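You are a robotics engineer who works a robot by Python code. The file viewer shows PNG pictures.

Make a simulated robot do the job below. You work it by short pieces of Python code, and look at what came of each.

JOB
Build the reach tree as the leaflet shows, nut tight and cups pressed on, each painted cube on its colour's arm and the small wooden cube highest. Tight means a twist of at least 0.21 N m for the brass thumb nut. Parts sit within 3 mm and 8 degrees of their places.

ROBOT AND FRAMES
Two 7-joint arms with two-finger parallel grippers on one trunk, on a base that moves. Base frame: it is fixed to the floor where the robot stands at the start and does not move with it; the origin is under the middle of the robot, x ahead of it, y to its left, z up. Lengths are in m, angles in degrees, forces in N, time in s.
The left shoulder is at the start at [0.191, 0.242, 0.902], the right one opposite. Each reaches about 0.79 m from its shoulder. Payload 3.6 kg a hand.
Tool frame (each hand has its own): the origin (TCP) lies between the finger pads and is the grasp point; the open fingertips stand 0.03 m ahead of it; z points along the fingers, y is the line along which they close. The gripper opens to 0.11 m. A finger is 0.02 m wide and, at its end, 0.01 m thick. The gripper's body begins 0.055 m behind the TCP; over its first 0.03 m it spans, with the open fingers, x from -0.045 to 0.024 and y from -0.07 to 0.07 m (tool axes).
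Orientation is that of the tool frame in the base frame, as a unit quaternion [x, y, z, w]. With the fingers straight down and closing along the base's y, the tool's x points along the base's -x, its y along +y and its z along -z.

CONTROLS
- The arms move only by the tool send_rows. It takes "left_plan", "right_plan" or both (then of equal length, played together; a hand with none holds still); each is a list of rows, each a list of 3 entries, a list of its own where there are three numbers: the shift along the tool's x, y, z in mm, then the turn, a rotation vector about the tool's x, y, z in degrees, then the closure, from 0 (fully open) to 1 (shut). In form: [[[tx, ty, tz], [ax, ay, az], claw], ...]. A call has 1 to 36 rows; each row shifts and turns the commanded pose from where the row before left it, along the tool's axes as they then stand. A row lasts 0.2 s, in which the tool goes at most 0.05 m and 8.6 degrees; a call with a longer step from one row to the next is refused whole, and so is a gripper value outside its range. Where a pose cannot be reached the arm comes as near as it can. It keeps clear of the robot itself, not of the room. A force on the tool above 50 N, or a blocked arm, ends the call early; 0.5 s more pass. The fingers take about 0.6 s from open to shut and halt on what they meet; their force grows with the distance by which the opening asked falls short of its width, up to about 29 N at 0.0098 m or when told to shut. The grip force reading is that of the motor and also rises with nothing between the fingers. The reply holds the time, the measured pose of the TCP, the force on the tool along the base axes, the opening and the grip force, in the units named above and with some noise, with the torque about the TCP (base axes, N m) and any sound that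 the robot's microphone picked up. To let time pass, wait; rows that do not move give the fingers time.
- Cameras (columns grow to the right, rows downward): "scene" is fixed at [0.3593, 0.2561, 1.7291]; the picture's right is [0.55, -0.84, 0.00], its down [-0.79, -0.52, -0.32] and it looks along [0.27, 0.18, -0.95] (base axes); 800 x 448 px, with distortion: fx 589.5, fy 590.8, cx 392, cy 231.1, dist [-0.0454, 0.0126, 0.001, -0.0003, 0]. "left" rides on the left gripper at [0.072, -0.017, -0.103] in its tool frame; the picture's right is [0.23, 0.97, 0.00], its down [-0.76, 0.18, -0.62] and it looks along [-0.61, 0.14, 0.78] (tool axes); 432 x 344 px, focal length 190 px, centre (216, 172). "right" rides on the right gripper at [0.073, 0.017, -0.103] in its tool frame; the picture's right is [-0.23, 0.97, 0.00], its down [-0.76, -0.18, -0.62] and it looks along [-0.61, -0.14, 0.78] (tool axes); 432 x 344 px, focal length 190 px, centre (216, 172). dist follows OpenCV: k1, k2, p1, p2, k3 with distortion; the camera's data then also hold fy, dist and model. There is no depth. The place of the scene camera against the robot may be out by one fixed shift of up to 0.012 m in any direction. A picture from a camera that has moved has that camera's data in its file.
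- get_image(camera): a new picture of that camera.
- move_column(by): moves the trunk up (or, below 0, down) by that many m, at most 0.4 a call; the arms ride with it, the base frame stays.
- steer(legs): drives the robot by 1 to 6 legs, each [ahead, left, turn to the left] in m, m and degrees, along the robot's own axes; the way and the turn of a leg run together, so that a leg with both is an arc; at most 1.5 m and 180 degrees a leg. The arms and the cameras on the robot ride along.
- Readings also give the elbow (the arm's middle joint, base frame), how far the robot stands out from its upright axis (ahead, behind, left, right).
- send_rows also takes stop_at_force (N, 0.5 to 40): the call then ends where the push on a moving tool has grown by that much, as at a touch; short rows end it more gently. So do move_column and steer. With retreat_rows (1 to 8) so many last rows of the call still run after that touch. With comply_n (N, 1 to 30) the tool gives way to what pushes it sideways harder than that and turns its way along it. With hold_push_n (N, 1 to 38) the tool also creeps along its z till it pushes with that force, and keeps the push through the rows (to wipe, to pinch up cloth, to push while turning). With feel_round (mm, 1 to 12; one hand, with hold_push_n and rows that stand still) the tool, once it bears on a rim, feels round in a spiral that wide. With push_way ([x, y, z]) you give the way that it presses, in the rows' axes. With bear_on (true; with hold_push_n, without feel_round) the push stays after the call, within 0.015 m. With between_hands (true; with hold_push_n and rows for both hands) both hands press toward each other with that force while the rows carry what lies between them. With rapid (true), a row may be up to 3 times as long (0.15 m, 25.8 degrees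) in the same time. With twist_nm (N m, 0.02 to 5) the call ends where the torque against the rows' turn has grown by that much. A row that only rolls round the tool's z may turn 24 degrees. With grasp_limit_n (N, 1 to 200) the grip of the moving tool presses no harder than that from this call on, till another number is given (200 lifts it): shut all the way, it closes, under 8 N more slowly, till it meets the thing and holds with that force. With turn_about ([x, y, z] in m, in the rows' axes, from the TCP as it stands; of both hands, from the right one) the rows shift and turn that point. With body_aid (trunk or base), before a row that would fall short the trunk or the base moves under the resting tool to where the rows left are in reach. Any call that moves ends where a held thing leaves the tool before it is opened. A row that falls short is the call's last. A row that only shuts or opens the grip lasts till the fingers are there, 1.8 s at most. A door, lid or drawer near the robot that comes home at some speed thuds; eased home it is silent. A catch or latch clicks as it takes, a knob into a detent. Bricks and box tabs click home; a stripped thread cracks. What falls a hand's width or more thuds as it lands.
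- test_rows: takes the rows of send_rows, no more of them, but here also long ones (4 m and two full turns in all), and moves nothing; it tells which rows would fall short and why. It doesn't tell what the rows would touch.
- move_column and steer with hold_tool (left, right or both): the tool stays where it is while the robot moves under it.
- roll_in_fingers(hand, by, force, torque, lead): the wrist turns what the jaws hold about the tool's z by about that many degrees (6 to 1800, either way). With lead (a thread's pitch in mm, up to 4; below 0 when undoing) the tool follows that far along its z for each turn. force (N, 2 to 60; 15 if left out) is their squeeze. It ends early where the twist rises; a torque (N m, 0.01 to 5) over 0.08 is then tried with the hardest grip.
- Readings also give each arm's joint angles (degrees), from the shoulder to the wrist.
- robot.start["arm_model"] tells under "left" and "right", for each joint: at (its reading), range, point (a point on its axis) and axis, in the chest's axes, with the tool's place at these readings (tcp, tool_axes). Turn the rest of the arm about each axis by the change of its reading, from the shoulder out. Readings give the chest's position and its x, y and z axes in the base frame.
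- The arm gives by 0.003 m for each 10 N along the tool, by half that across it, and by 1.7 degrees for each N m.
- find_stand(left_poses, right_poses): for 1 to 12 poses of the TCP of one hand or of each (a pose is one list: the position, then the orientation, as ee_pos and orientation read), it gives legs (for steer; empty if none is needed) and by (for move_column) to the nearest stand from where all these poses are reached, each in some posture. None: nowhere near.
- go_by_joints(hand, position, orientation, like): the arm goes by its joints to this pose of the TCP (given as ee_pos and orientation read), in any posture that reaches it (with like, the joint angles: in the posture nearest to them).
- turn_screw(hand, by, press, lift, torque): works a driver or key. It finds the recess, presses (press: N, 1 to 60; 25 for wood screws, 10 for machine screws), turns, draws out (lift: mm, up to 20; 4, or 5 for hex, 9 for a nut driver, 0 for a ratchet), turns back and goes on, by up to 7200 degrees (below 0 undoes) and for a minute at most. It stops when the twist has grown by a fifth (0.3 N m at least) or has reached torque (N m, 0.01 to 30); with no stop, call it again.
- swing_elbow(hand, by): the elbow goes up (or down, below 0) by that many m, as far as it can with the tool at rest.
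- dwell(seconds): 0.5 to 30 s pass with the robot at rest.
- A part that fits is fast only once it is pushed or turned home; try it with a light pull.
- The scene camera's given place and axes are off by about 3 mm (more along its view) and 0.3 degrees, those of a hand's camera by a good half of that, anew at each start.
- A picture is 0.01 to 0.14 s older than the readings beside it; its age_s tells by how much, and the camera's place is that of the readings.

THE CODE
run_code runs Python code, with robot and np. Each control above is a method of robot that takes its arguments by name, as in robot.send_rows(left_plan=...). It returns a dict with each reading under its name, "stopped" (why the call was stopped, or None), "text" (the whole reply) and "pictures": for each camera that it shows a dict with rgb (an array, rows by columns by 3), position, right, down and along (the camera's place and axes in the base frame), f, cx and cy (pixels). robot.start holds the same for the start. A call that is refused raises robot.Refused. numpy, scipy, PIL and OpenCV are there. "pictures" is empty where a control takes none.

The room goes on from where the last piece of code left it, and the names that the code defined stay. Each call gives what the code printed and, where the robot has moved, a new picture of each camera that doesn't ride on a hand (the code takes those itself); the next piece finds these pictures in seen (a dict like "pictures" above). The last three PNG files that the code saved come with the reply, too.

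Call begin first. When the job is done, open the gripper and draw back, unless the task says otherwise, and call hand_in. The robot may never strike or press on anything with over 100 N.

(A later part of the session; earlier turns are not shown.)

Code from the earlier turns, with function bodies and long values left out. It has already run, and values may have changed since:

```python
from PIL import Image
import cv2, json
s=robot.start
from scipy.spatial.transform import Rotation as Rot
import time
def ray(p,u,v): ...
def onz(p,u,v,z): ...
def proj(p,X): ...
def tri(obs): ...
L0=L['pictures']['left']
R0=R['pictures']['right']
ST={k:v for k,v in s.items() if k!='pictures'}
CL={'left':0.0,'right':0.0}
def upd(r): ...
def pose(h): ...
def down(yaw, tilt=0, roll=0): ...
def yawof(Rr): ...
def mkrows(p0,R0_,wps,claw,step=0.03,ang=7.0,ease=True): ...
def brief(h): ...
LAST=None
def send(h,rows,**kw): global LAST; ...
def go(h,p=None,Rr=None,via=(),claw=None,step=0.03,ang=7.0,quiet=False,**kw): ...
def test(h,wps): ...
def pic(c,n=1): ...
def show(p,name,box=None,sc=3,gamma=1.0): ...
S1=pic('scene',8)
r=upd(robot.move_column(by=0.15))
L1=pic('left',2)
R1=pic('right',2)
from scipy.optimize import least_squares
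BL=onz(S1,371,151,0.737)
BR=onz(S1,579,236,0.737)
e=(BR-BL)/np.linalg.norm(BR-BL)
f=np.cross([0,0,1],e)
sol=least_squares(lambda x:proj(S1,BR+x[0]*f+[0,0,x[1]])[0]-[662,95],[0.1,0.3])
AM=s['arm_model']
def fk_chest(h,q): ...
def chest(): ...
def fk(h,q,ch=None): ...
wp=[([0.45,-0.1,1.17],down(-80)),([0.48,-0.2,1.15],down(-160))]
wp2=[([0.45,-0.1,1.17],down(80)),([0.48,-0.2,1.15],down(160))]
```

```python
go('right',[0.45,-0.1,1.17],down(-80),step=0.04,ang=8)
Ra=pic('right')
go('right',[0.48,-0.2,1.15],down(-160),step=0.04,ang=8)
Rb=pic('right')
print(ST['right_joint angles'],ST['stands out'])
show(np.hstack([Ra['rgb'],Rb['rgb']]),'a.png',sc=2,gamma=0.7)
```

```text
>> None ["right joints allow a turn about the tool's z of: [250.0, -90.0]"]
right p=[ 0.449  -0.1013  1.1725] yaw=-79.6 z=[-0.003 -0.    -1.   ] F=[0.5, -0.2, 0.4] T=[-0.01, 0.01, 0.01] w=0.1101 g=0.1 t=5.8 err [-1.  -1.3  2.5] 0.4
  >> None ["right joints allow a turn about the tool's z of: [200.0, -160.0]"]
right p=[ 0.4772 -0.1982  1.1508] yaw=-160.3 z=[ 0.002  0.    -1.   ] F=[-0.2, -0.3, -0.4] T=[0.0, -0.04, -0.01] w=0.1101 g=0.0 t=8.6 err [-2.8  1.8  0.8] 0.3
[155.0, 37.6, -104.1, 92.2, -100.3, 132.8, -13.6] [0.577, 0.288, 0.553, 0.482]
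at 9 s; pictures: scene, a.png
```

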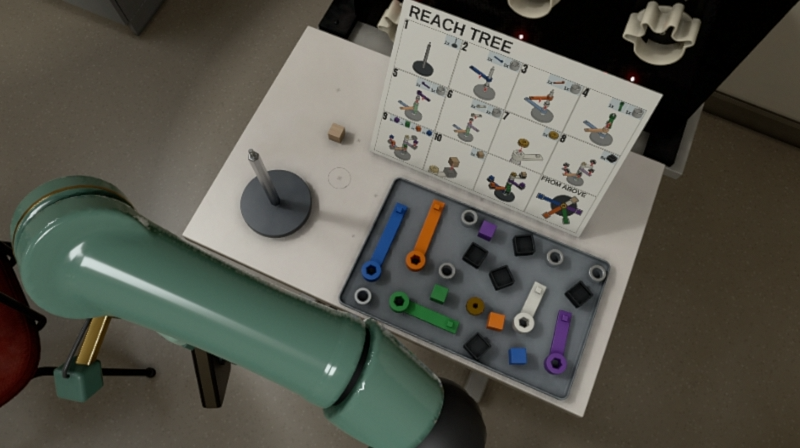

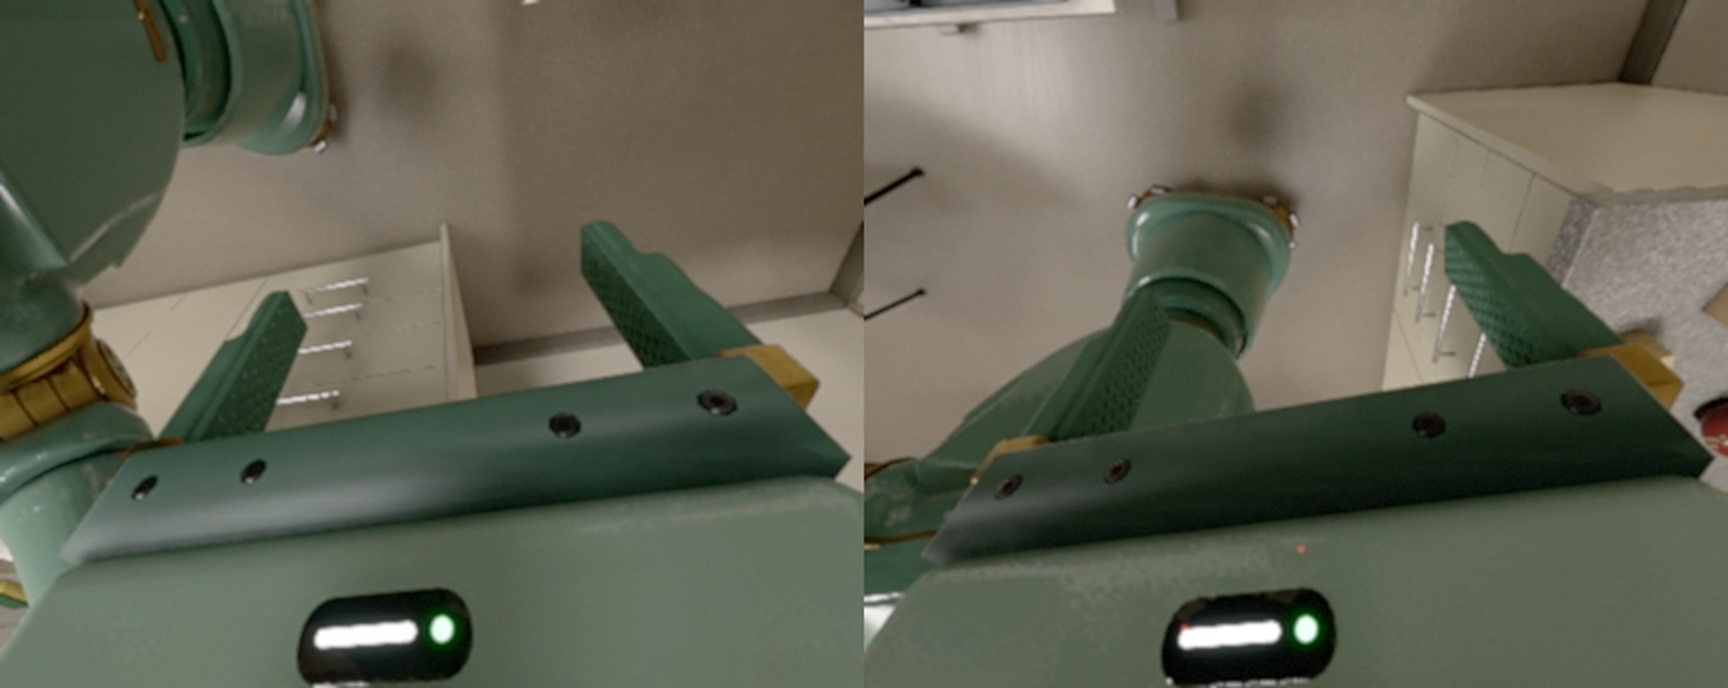

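```python
for uv in [(1230,195),(1130,215),(1295,225),(1160,188),(1272,200)]:
    print('base',onz(Rb,(uv[0]-864)/2,uv[1]/2,0.08))
for uv in [(328,60),(325,130),(280,155)]:
    print('baseA',onz(Ra,uv[0]/2,uv[1]/2,0.08))
# overlay of circles round the robot's axis
def overlay(p,curves,name,sc=3,gamma=0.8,box=None):
    a=(255*(p['rgb']/255.)**gamma).astype(np.uint8)
    x0,y0=(0,0)
    if box: x0,y0,x1,y1=box; a=a[y0:y1,x0:x1]
    a=cv2.resize(a,None,fx=sc,fy=sc,interpolation=cv2.INTER_CUBIC)
    for X,col in curves:
        X=np.atleast_2d(X)
        ok=((X-p['position'])@p['along'])>0.01
        uv=(proj(p,X[ok])-[x0,y0]+0.5)*sc-0.5
        for u,v in uv:
            if -10<u<5000 and -10<v<5000: cv2.circle(a,(int(round(u*16)),int(round(v*16))),16,col,-1,cv2.LINE_AA,4)
    if name: Image.fromarray(a).save(name)
    return a
def circ(c,r,n=90):
    t=np.linspace(0,2*np.pi,n,endpoint=False);return np.array(c)+r*np.stack([np.cos(t),np.sin(t),0*t],1)
cs=[(circ([0,0,0.3],0.15),(255,0,0)),(circ([0,0,0.5],0.15),(255,255,0)),(circ([0,0,0.7],0.15),(0,255,255)),(circ([0,0,0.85],0.2),(255,0,255))]
Image.fromarray(np.hstack([overlay(Ra,cs,None,2),overlay(Rb,cs,None,2)])).save('a.png')
```

```text
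base [ 0.1721 -0.0343  0.08  ]
base [0.0755 0.2738 0.08  ]
base [ 0.103 -0.239  0.08 ]
base [0.1685 0.1727 0.08  ]
base [ 0.1719 -0.1609  0.08  ]
baseA [ 0.1836 -0.0494  0.08  ]
baseA [ 0.1407 -0.2036  0.08  ]
baseA [-0.0035 -0.2602  0.08  ]
at 9 s; pictures: a.png
```

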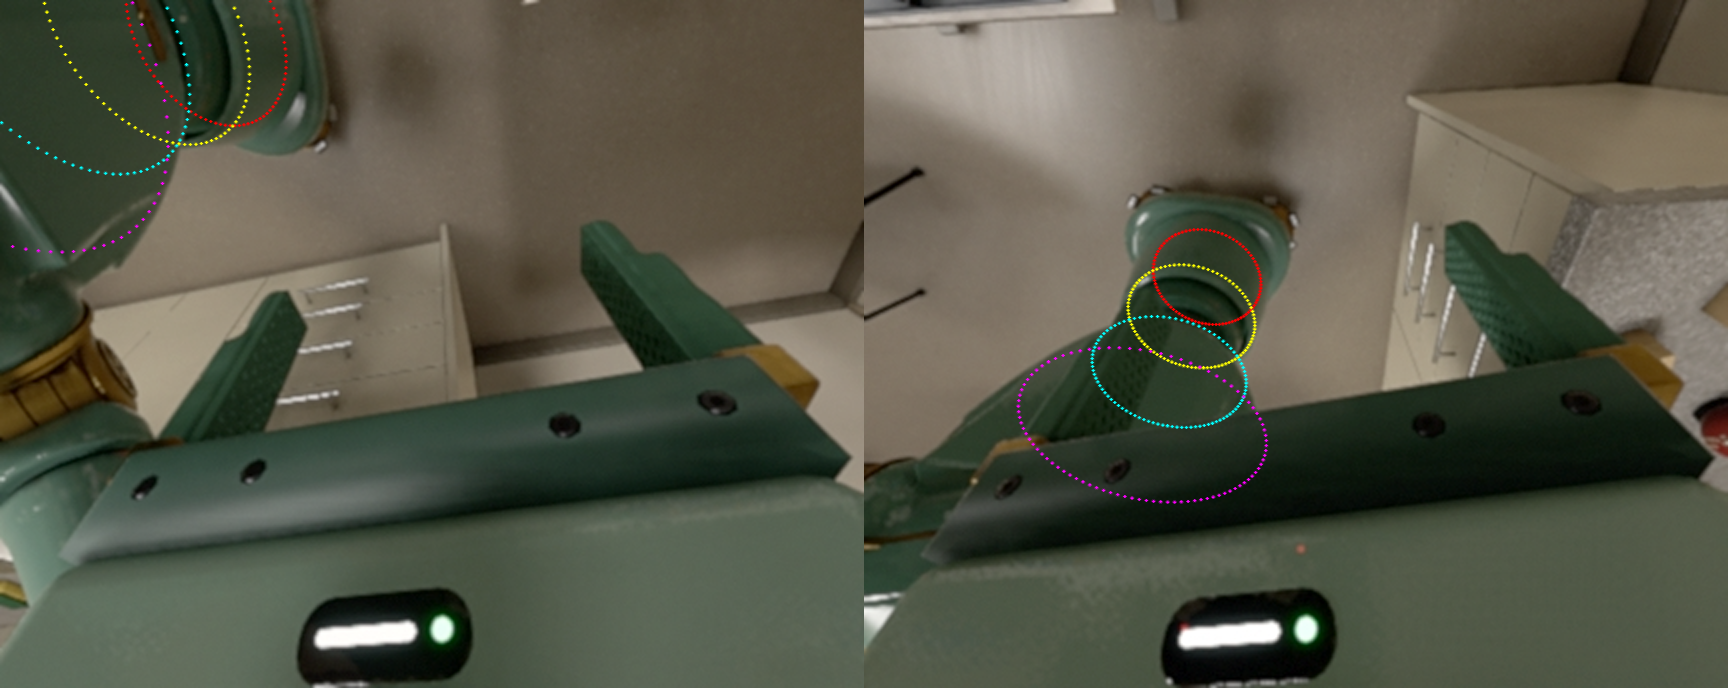

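```python
go('right',[0.36,-0.22,1.15],down(-120),step=0.04,ang=8)
r=upd(robot.steer(legs=[[0.2,0.06,0]])); print(r['text'])
L2=pic('left',2);R2=pic('right',2)
show(np.hstack([L2['rgb'],R2['rgb']]),'a.png',sc=2,gamma=0.8)
```

```text
>> None ["right joints allow a turn about the tool's z of: [220.0, -130.0]"]
right p=[ 0.3611 -0.2197  1.1495] yaw=-120.2 z=[ 0.001 -0.009 -1.   ] F=[1.3, 0.5, -0.2] T=[-0.03, 0.01, 0.0] w=0.1101 g=0.2 t=10.4 err [ 1.1  0.3 -0.5] 0.5
t: 13.6
left_ee_pos: [0.5429, 0.5443, 1.185]
left_orientation: [-0.002, 1.0, 0.001, -0.002]
left_wrist_force: [-0.4, -0.1, 0.1]
left_ft_torque: [-0.02, 0.02, 0.02]
left_gripper_width: 0.11
left_finger_force: 0.1
left_joint angles: [140.1, -7.2, 63.7, 92.0, -11.8, 151.7, 15.2]
left_elbow: [0.5721, 0.2896, 1.2404]
right_ee_pos: [0.5621, -0.1591, 1.1497]
right_orientation: [0.867, 0.499, -0.003, 0.002]
right_wrist_force: [0.3, -0.1, -1.0]
right_ft_torque: [-0.01, -0.01, -0.01]
right_gripper_width: 0.1101
right_finger_force: 0.1
right_joint angles: [158.2, 50.7, -92.6, 114.7, -97.0, 140.2, -42.4]
right_elbow: [0.4583, -0.4022, 1.2292]
trunk travel left (down, up): [-0.175, 0.588]
robot x, y, heading: [0.1997, 0.0581, 0.2]
stands out: [0.445, 0.328, 0.553, 0.528]
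chest position: [0.302, 0.0617, 1.0612]
chest axes: [[0.9592, 0.0044, -0.2826], [-0.0046, 1.0, 0.0001], [0.2826, 0.0012, 0.9592]]
at 14 s; pictures: scene, a.png
```

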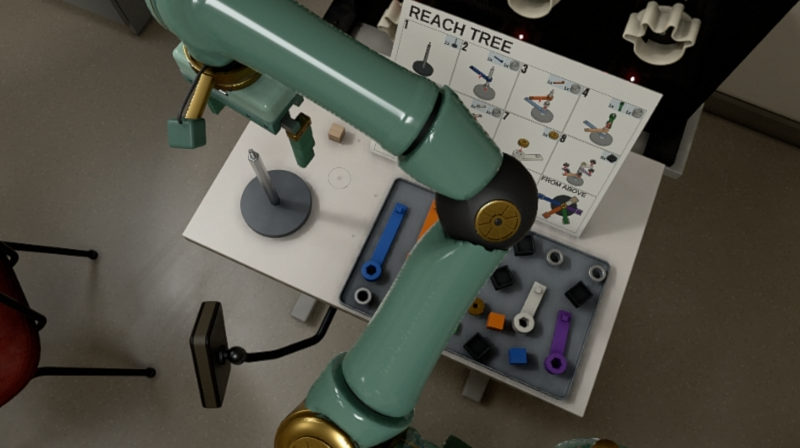

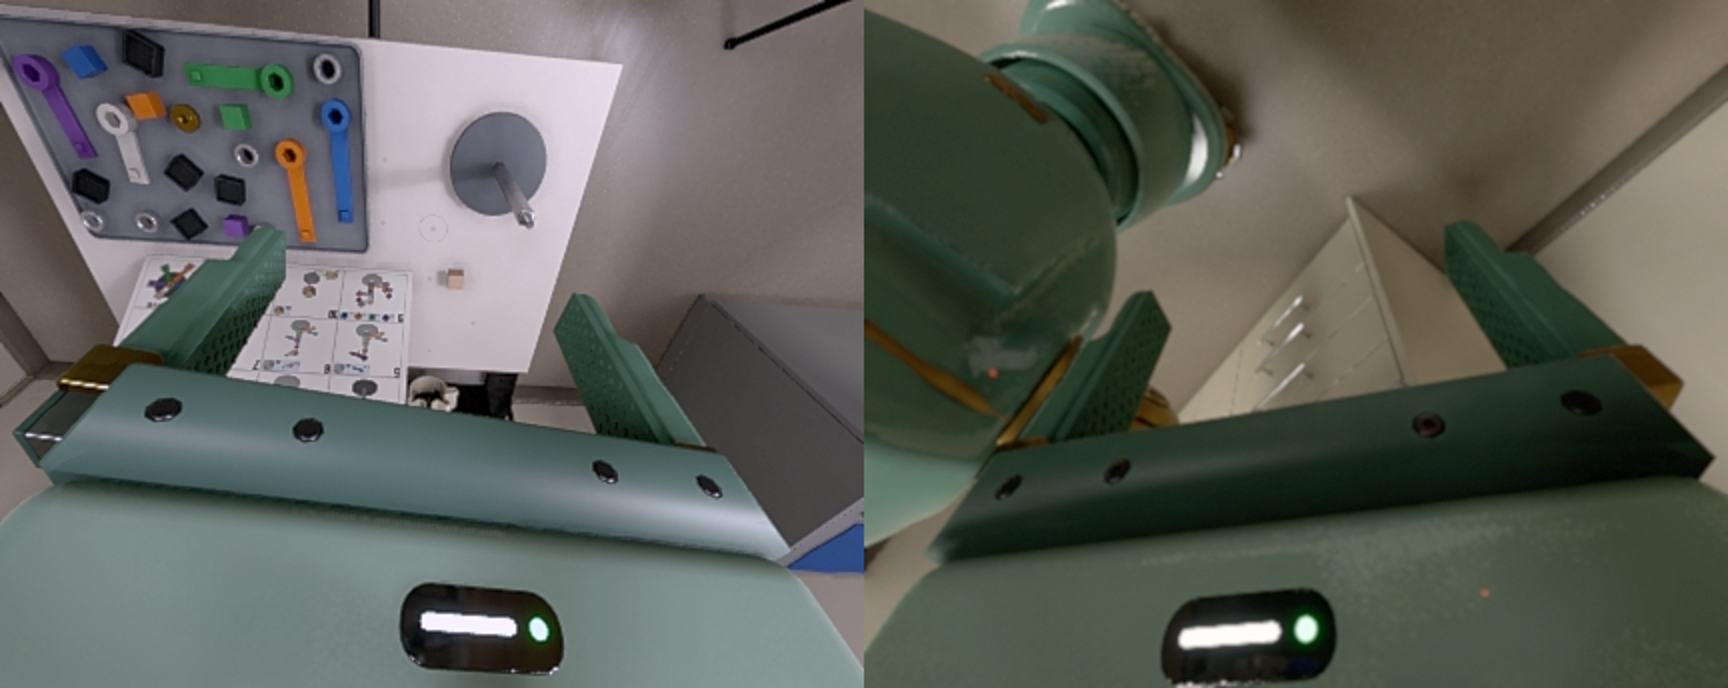

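```python
def ori(az,tilt=0): return down(az+180,-tilt)   # fingers lean toward azimuth az, camera on that (upper) side
RNG={h:np.array(AM[h]['range']) for h in AM}
def ik(h,p,Rr,q0,ch=None,wc=0.0,iters=60):
    c,C=ch or chest(); pt=C.T@(np.array(p)-c); Rt=C.T@Rr.as_matrix()
    q=np.array(q0,float); lo,hi=RNG[h].T
    for it in range(iters):
        pp,Rm,pts,axs=fk_chest(h,q)
        e=np.r_[pt-pp,0.2*Rot.from_matrix(Rt@Rm.T).as_rotvec()]
        J=np.vstack([np.cross(axs,pp-pts).T,0.2*axs.T])
        Ji=J.T@np.linalg.inv(J@J.T+1e-4*np.eye(6))
        dq=Ji@e
        if wc and it<iters-8:
            g=np.exp(-(q-lo)/15)-np.exp(-(hi-q)/15)
            dq+=(np.eye(7)-Ji@J)@g*wc
        m=np.abs(dq).max()
        if m>0.3:dq*=0.3/m
        q=np.clip(q+np.degrees(dq),lo,hi)
        if not wc and np.linalg.norm(e)<1e-5:break
    return q,np.linalg.norm(e)
def iks(h,p,Rr,n=24,ch=None):
    rng=np.random.default_rng(0);lo,hi=RNG[h].T;out=[]
    for i in range(n):
        q,e=ik(h,p,Rr,rng.uniform(lo,hi),ch,wc=0.3,iters=45)
        if e<1e-3 and not any(np.abs(q-o[1]).max()<25 for o in out):
            out.append((min((q-lo).min(),(hi-q).min()),q,fk(h,q,ch)[2][3]))
    out.sort(key=lambda o:-o[0]);return out
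P=np.array([0.567,0.641])
t0=time.time()
for name,p,Rr in [('post top vert az0',[*P,0.97],ori(0)),('post top vert az90',[*P,0.97],ori(90)),('post top vert az180',[*P,0.97],ori(180)),('top t45 az60',[*P,0.97],ori(60,45)),('bot t45 az60',[*P,0.76],ori(60,45)),('spA t45 az30',[0.515,0.416,0.75],ori(30,45)),('spA t45 az100',[0.515,0.416,0.75],ori(100,45)),('blue t45 az10',[0.56,0.42,0.75],ori(10,45)),('blue t45 az190',[0.56,0.42,0.75],ori(190,45)),('purple v az180',[0.6,0.09,0.75],ori(180))]:
    print(name)
    for m,q,el in iks('left',p,Rr)[:4]: print('   ',round(m),np.round(q),np.round(el,2))
print(time.time()-t0)
```

```text
post top vert az0
    33 [  48.  114.  -33.  100. -103.  106.  -37.] [0.28 0.6  1.16]
    28 [ 115.    5.   78.  100.  -58. -123.  116.] [0.62 0.36 1.11]
    27 [  98.  100.  -64.  100. -137.  137.  -51.] [0.29 0.62 1.07]
    27 [ 132.    4.   92.  100.   35.   99. -132.] [0.6  0.35 1.19]
post top vert az90
    37 [  76.  103.  -47.  100. -126.  127.   45.] [0.29 0.61 1.1 ]
    28 [115.   5.  78. 100.  37. 124. -60.] [0.62 0.36 1.11]
    26 [ 38. 121. -32. 100. -91.  95.  54.] [0.29 0.58 1.2 ]
    21 [ 113.   99.  -77.  100. -143.  142.   35.] [0.3  0.62 1.06]
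post top vert az180
    28 [114.   5.  77. 100.  36. 125.  29.] [0.62 0.36 1.1 ]
    27 [131.   4.  92. 100. -84. -99. -71.] [0.6  0.35 1.19]
    27 [  99.  100.  -65.  100. -137.  137.  129.] [0.29 0.62 1.07]
    20 [  45.  115.  -32.  100.  144. -103.   28.] [0.28 0.59 1.17]
top t45 az60
    10 [138. -11. 102. 134. 105.  57. -99.] [0.59 0.27 1.21]
    10 [ 78.  -1.  60. 134.  87. 129. -91.] [0.6  0.33 0.92]
    10 [ -29.   66.   69.  134.   93. -131.  -66.] [0.25 0.6  0.98]
    10 [  65.    8.   53.  134.   25. -150. -151.] [0.56 0.37 0.87]
bot t45 az60
    19 [106.  -4. 125. 125.   2. -65. 102.] [0.63 0.31 1.04]
    19 [   2.   17.   40.  125.   32. -101. -118.] [0.27 0.41 0.77]
    19 [-23.  48.  30. 125.  41. -94. -81.] [0.21 0.54 0.89]
    19 [  3. 109. -41. 125.  37. -70. -22.] [0.36 0.6  1.13]
spA t45 az30
spA t45 az100
    8 [ 102.   53. -128.  136.  119. -141.   66.] [0.52 0.54 1.02]
    8 [  5. -13.   2. 136.  60. 144.   7.] [0.29 0.23 0.75]
    8 [   5.  -13.    2.  136.   -7. -143.  -60.] [0.29 0.23 0.75]
    4 [ -62.  141.   31.  136.  108. -112.   55.] [0.57 0.49 1.08]
blue t45 az10
blue t45 az190
    11 [  85.   66.  -94.   99.  153. -126.   88.] [0.46 0.58 1.  ]
    8 [-57. 127.  31.  99. 156. -96.  61.] [0.51 0.55 1.09]
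    5 [ 112.  -18.  131.   99. -107.  -89.  -22.] [0.62 0.23 1.07]
    5 [  61.   64.  -63.   99. -139.  146.  167.] [0.44 0.57 0.95]
purple v az180
    29 [ 105.   15. -111.  115.  104.  -84.  126.] [0.63 0.36 1.04]
    29 [  81.   19.  -87.  115.  105. -116.  133.] [0.6  0.38 0.93]
    29 [  96.   18. -103.  115. -135.   96. -110.] [0.62 0.37 1.  ]
    23 [ 118.    9. -124.  115. -111.   66.  -94.] [0.63 0.33 1.1 ]
10.341919422149658
at 14 s; pictures: none, as the robot has not moved
```

```python
Rs=down(0,0,75)
print(Rs.apply([0,0,1]),Rs.apply([0,1,0]))
wp=[([0.62,0.64,1.19],Rs)]
t=test('left',wp);print(t)
if 'every' in t:
    go('left',*wp[0],step=0.04,ang=8)
    S2=pic('scene',3)
    p,Rr=pose('left')
    g=[(np.array([p+Rr.apply([x,0,z]) for x in np.arange(-0.08,0.121,0.01) for z in np.arange(-0.22,0.041,0.01)]),(255,255,0)),(np.array([p,p+Rr.apply([0.072,-0.017,-0.103])]),(255,0,0))]
    uv=proj(S2,g[0][0]);print(uv.min(0),uv.max(0))
    overlay(S2,g,'a.png',sc=3,box=(0,0,480,400))
```

```text
[ 0.      0.9659 -0.2588] [0.     0.2588 0.9659]
every row is in reach
  >> None ["left joints allow a turn about the tool's z of: [230.0, -140.0]"]
left p=[0.6196 0.6401 1.191 ] yaw=0.6 z=[ 0.     0.966 -0.258] F=[-0.1, 1.2, -0.1] T=[0.03, -0.01, -0.01] w=0.11 g=0.1 t=16.2 err [-0.4  0.1  1. ] 0.2
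[137.0968 -36.8779] [436.2407 178.8197]
at 16 s; pictures: scene, a.png
```

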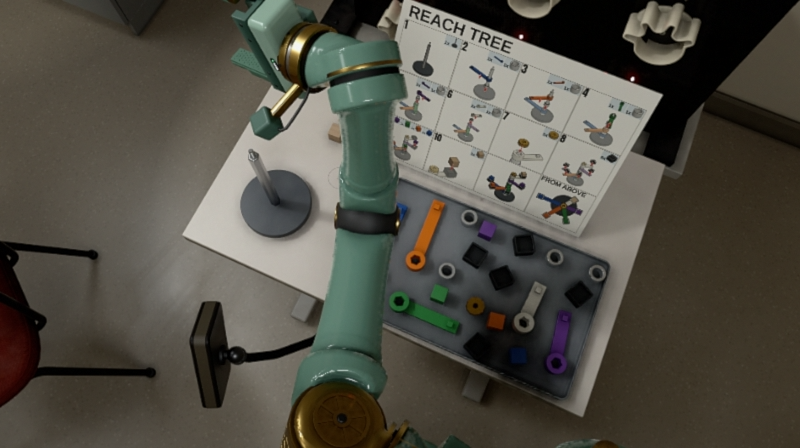

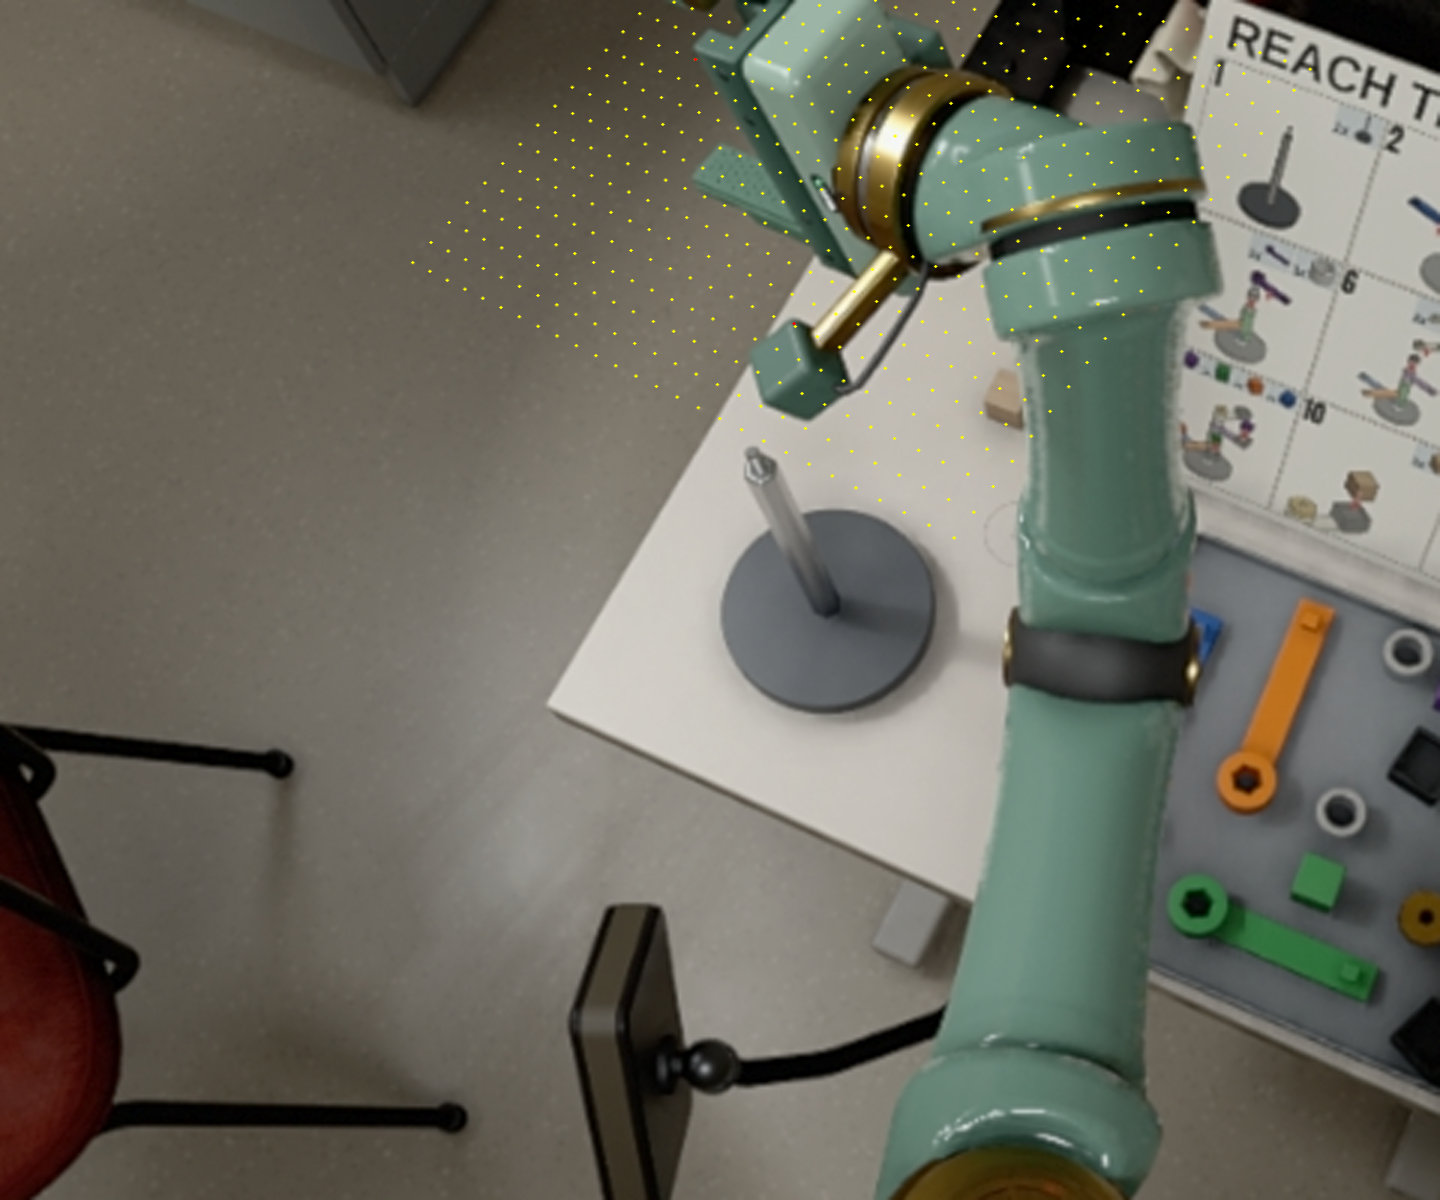

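```python
pt=np.array([0.55,0.66,1.22]); zt=np.array([-0.2,0.85,0.4])
mid=pt-0.09*zt
y=S1['position']-mid;y/=np.linalg.norm(y);z=zt-y*(zt@y);z/=np.linalg.norm(z)
Rs=Rot.from_matrix(np.stack([np.cross(y,z),y,z],1))
wp=[(pt,Rs)]
t=test('left',wp);print(t)
if 'every' in t:
    go('left',*wp[0],step=0.04,ang=8)
    S2=pic('scene',3)
    p,Rr=pose('left')
    xs=np.arange(0.12,-0.1,-0.00025);zs=np.arange(-0.25,0.05,0.00025)
    G=np.stack(np.meshgrid(zs,xs),-1);Pw=p+Rr.apply(np.stack([G[...,1],0*G[...,0]-0.01,G[...,0]],-1).reshape(-1,3))
    uv=proj(S2,Pw).reshape(G.shape).astype(np.float32)
    w=cv2.remap(S2['rgb'],uv[...,0],uv[...,1],cv2.INTER_CUBIC)
    for x in np.arange(-0.1,0.121,0.02):
        for z in np.arange(-0.24,0.05,0.02): cv2.circle(w,(int((z+0.25)/0.00025),int((0.12-x)/0.00025)),2,(255,255,0),-1)
    for x,z in[(0,0),(0.072,-0.103)]:cv2.circle(w,(int((z+0.25)/0.00025),int((0.12-x)/0.00025)),4,(255,0,0),-1)
    Image.fromarray(w).save('a.png')
```

```text
every row is in reach
  >> None ["left joints allow a turn about the tool's z of: [280.0, -70.0]"]
left p=[0.5491 0.6623 1.2184] yaw=147.3 z=[-0.21   0.873  0.44 ] F=[-0.4, 0.0, 0.1] T=[-0.02, -0.02, 0.0] w=0.11 g=0.1 t=18.3 err [-0.9  2.3 -1.6] 0.4
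at 18 s; pictures: scene, a.png
```

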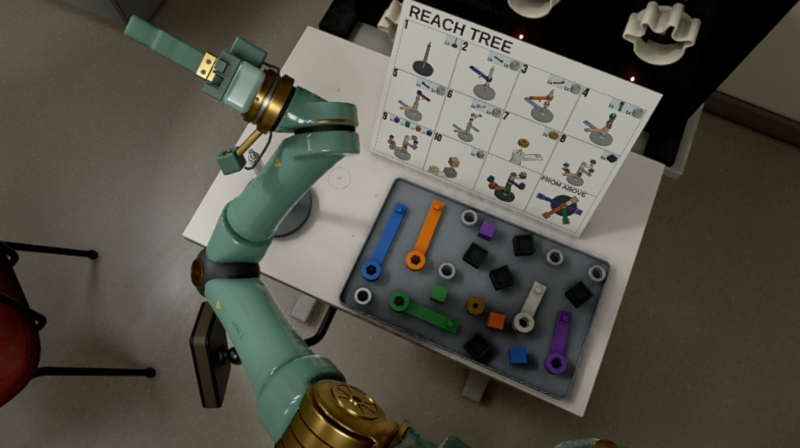

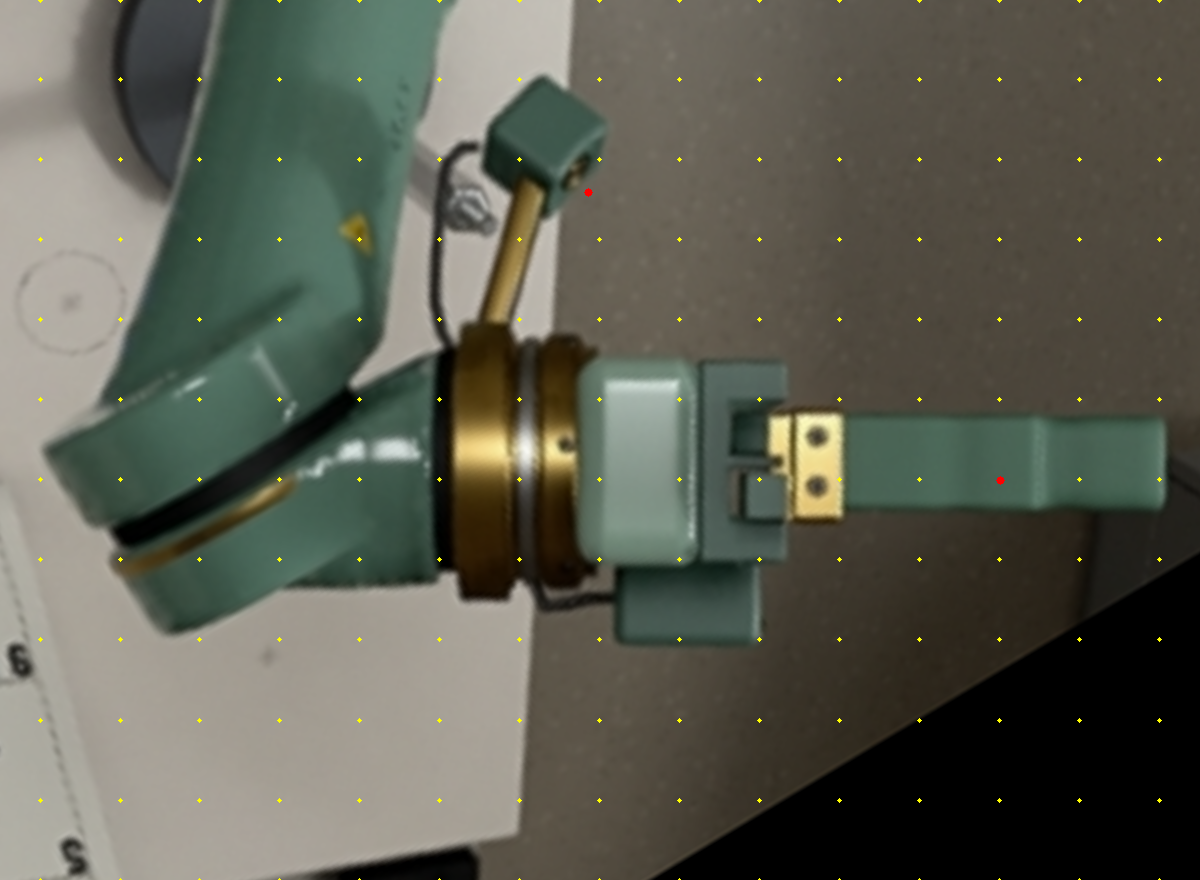

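```python
def send(h,rows,**kw):
    global LAST
    for i in range(0,len(rows),36):
        r=upd(robot.send_rows(**{h+'_plan':rows[i:i+36]},**kw)); LAST=r
        extra=[l for l in r['text'].split('\n') if 'joints allow' not in l and not any(l.startswith(k) for k in ('t:','left_','right_','trunk travel','robot x','stands out','chest '))]
        if r['stopped'] or extra: print('  >>',r['stopped'],extra)
        if r['stopped']: break
    CL[h]=rows[-1][2]
    return r
def settle(t=0.5): return upd(robot.dwell(seconds=t))
VIEWS=[]
def snap(h='left',n=3,keep=True):
    settle()
    ps=[robot.get_image(camera=h)['pictures'][h] for i in range(n)]
    p=dict(ps[-1]); p['rgb']=np.mean([q['rgb'] for q in ps],0).round().astype(np.uint8)
    for k in('position','right','down','along'): p[k]=np.mean([q[k] for q in ps],0)
    p['spread']=np.ptp([q['position'] for q in ps],axis=0)
    p['tp'],p['tR']=pose(h); p['hand']=h; p['q']=ST[h+'_joint angles']
    if keep: VIEWS.append(p)
    return p
go('left',[0.62,0.64,1.17],down(0,0,60),step=0.04,ang=8)
go('left',[0.58,0.62,1.10],down(0),step=0.04,ang=8)
a=snap()
go('left',[0.585,0.635,1.005],down(0))
b=snap()
print(b['spread'],b['tR'].inv().apply(b['position']-b['tp']),ST['left_joint angles'])
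show(a,'a.png');show(b,'b.png')
```

```text
left p=[0.62   0.6415 1.1716] yaw=0.1 z=[-0.007  0.867 -0.498] F=[0.7, -0.5, 0.8] T=[0.02, -0.02, 0.0] w=0.11 g=0.0 t=21.1 err [0.  1.5 1.6] 0.4
left p=[0.5799 0.6186 1.101 ] yaw=0.2 z=[ 0.    -0.002 -1.   ] F=[0.2, 0.8, 0.1] T=[-0.05, -0.01, -0.03] w=0.11 g=0.1 t=23.3 err [-0.1 -1.4  1. ] 0.3
left p=[0.5862 0.6329 1.0033] yaw=-0.1 z=[ 0.006 -0.    -1.   ] F=[0.5, -1.2, 0.3] T=[0.02, -0.02, 0.01] w=0.11 g=0.0 t=25.3 err [ 1.2 -2.1 -1.7] 0.4
[0. 0. 0.] [ 0.0747 -0.0168 -0.1036] [110.5, 6.6, 68.3, 95.9, 27.1, 143.5, 18.6]
at 26 s; pictures: scene, a.png, b.png
```

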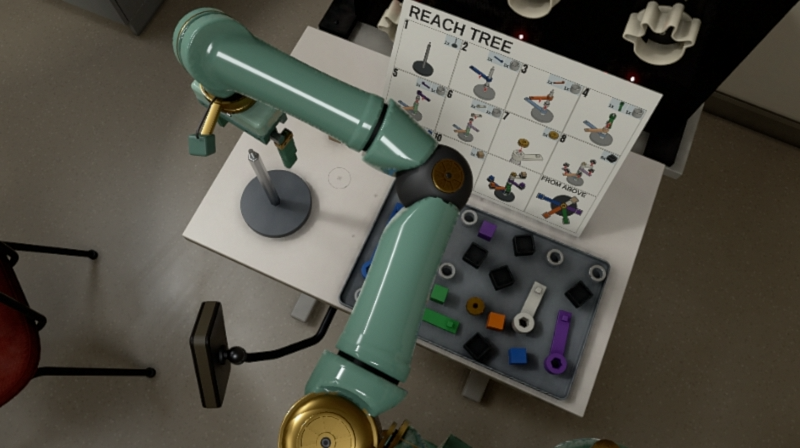

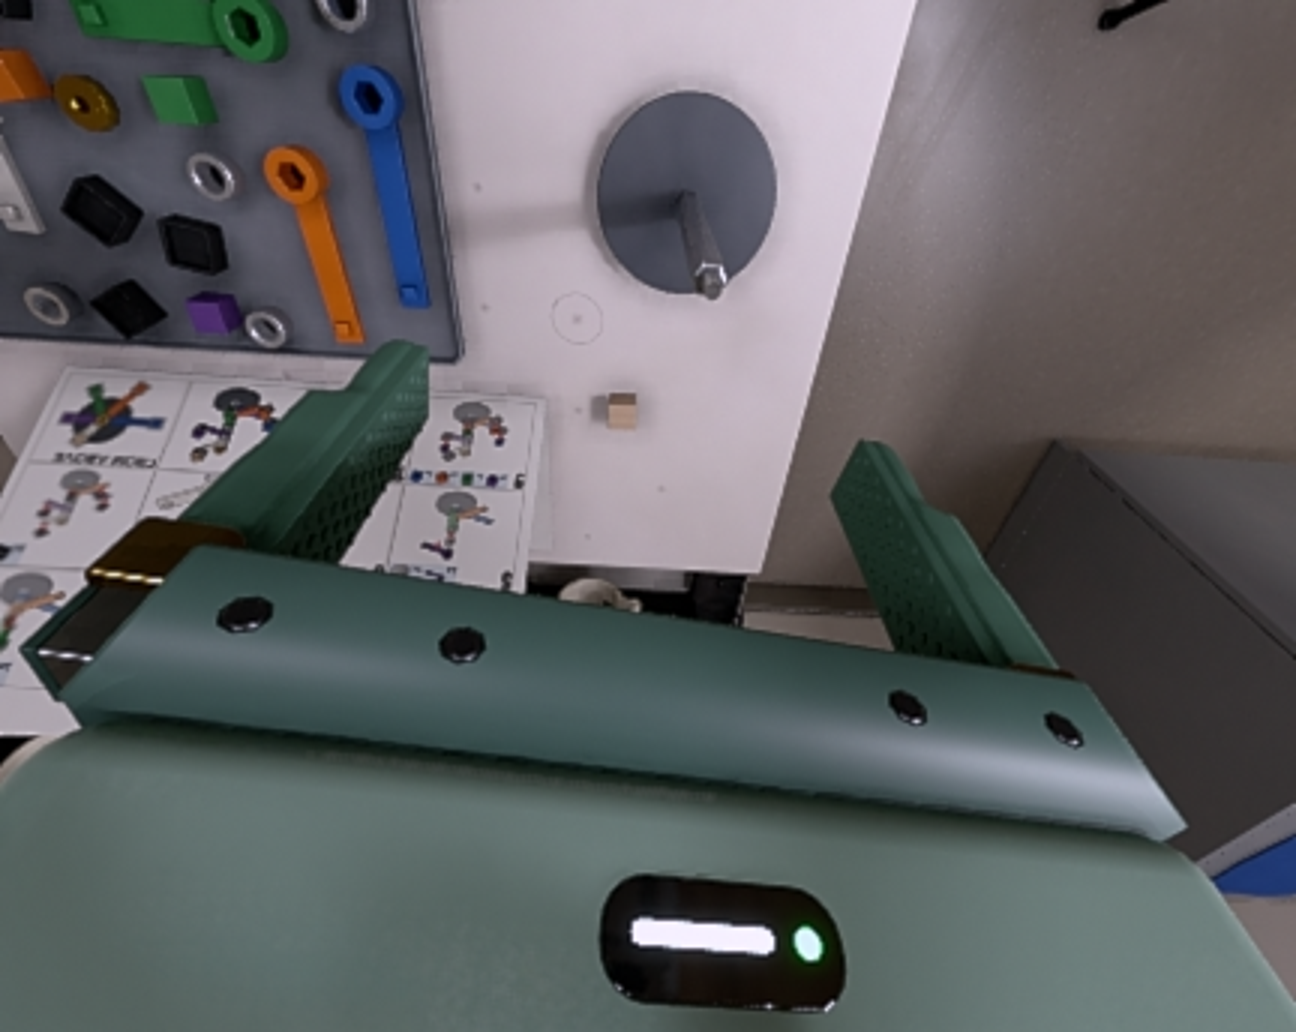

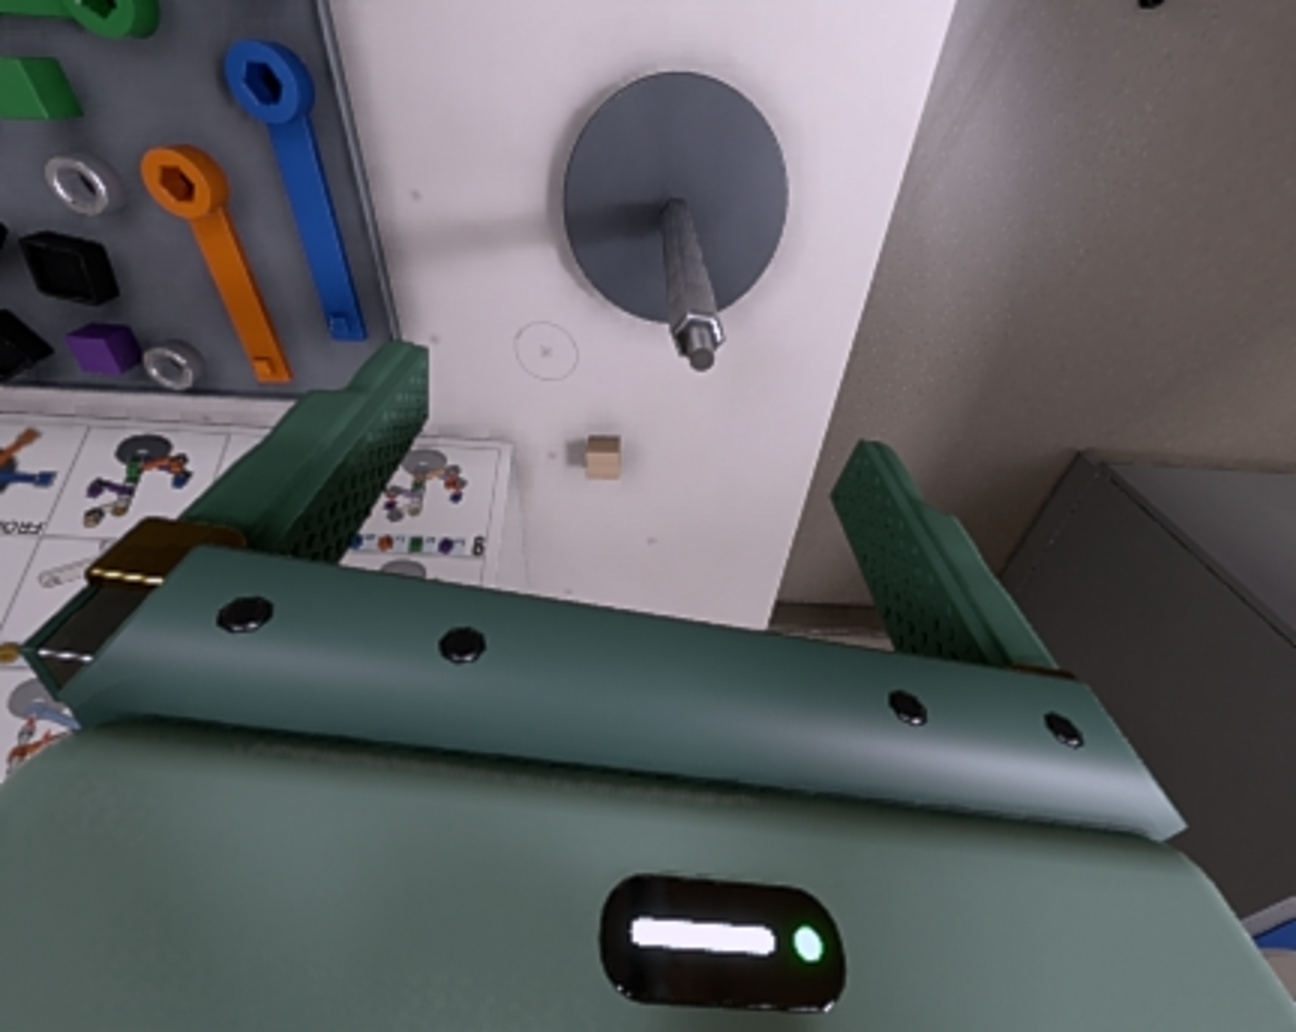

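```python
def camR(p):
    M=np.stack([p['right'],p['down'],p['along']],1); return Rot.from_matrix(M)
for i in range(4):
    settle(); q=robot.get_image(camera='left')['pictures']['left']; print(ST['left_ee_pos'],ST['left_orientation'],q['position'],q['along'],ST['left_wrist_force'])
for yaw,p in [(-60,[0.58,0.615,1.005]),(-120,[0.555,0.615,1.005]),(-60,[0.58,0.60,1.03]),(0,[0.6,0.64,1.01]),(60,[0.56,0.65,1.005]),(120,[0.54,0.64,1.005])]:
    t=test('left',[(p,down(yaw))])
    if 'every' not in t: print(yaw,t); continue
    go('left',p,down(yaw),ang=8); v=snap(); print(v['q'])
for v in VIEWS: print(v['tR'].inv().apply(v['position']-v['tp']),np.degrees((v['tR'].inv()*camR(v)).as_rotvec()))
def mosaic(vs,name,sc=1.5,nc=3,box=(0,0,432,230),gamma=0.8):
    ims=[(255*(v['rgb'][box[1]:box[3],box[0]:box[2]]/255.)**gamma).astype(np.uint8) for v in vs]
    while len(ims)%nc: ims.append(ims[0]*0)
    show(np.vstack([np.hstack(ims[i:i+nc]) for i in range(0,len(ims),nc)]),name,sc=sc)
mosaic(VIEWS[2:],'a.png',sc=2,nc=2)
```

```text
[0.5865, 0.6337, 1.0027] [0.001, 1.0, 0.0, 0.003] [0.5111 0.617  1.1057] [ 0.6114  0.1399 -0.7789] [-0.1, 0.1, 0.6]
[0.5865, 0.6337, 1.0027] [0.001, 1.0, 0.0, 0.003] [0.5111 0.617  1.1057] [ 0.6114  0.1399 -0.7789] [-0.1, 0.2, -0.4]
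[0.5865, 0.6337, 1.0027] [0.001, 1.0, 0.0, 0.003] [0.5111 0.617  1.1057] [ 0.6114  0.1398 -0.7789] [0.3, -1.1, -0.5]
[0.5865, 0.6337, 1.0027] [0.001, 1.0, 0.0, 0.003] [0.5111 0.617  1.1057] [ 0.6114  0.1398 -0.7789] [0.1, 0.2, 0.8]
left p=[0.5795 0.6157 1.0051] yaw=-60.4 z=[ 0.002 -0.004 -1.   ] F=[0.1, 0.8, 0.1] T=[-0.01, 0.0, 0.01] w=0.11 g=0.0 t=30.0 err [-0.5  0.7  0.1] 0.5
[123.8, -0.1, 79.4, 100.2, 30.2, 119.9, -24.4]
left p=[0.555  0.615  1.0053] yaw=-119.6 z=[-0.004  0.002 -1.   ] F=[-0.3, 0.4, -0.2] T=[-0.01, 0.01, 0.0] w=0.11 g=0.1 t=32.7 err [0.  0.  0.3] 0.5
[138.1, -1.0, 90.3, 103.9, 28.2, 99.7, -71.5]
left p=[0.582  0.5976 1.0282] yaw=-59.8 z=[ 0.003 -0.002 -1.   ] F=[0.0, -0.1, 0.6] T=[0.01, -0.01, 0.03] w=0.11 g=0.0 t=35.4 err [ 2.  -2.4 -1.8] 0.3
[125.7, -2.8, 77.3, 100.8, 25.6, 123.3, -24.9]
left p=[0.6002 0.6403 1.0095] yaw=-0.1 z=[-0.004  0.004 -1.   ] F=[0.0, 0.3, 0.1] T=[-0.04, 0.01, 0.02] w=0.11 g=0.1 t=38.1 err [ 0.2  0.3 -0.5] 0.3
[111.2, 7.6, 68.0, 90.9, 27.2, 144.2, 21.8]
left p=[0.56   0.6524 1.0068] yaw=60.0 z=[-0.004  0.002 -1.   ] F=[-0.3, -0.1, -0.2] T=[0.03, 0.0, 0.04] w=0.11 g=0.1 t=40.8 err [0.  2.4 1.8] 0.3
[111.3, 10.5, 67.9, 95.6, 26.4, 143.0, 74.9]
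left p=[0.5413 0.638  1.0046] yaw=120.0 z=[ 0.002 -0.001 -1.   ] F=[-0.2, -0.3, -0.1] T=[-0.01, 0.02, 0.03] w=0.11 g=0.2 t=43.5 err [ 1.3 -2.  -0.4] 0.1
[109.8, 9.4, 67.4, 101.6, 24.9, 143.8, 129.7]
[ 0.0731 -0.0169 -0.1021] [-32.5734 -25.7072  73.8156]
[ 0.0747 -0.0168 -0.1036] [-32.4396 -25.7919  73.7389]
[ 0.0724 -0.0165 -0.104 ] [-32.5274 -25.7497  73.6429]
[ 0.0733 -0.0165 -0.1008] [-32.598  -25.9313  73.7589]
[ 0.0751 -0.0167 -0.1033] [-32.6798 -25.8126  73.7451]
[ 0.0714 -0.0163 -0.1033] [-32.4789 -25.8504  73.751 ]
[ 0.0732 -0.0164 -0.1025] [-32.6086 -25.8824  73.8253]
[ 0.0731 -0.017  -0.1048] [-32.6332 -25.6886  73.7383]
at 44 s; pictures: scene, a.png
```

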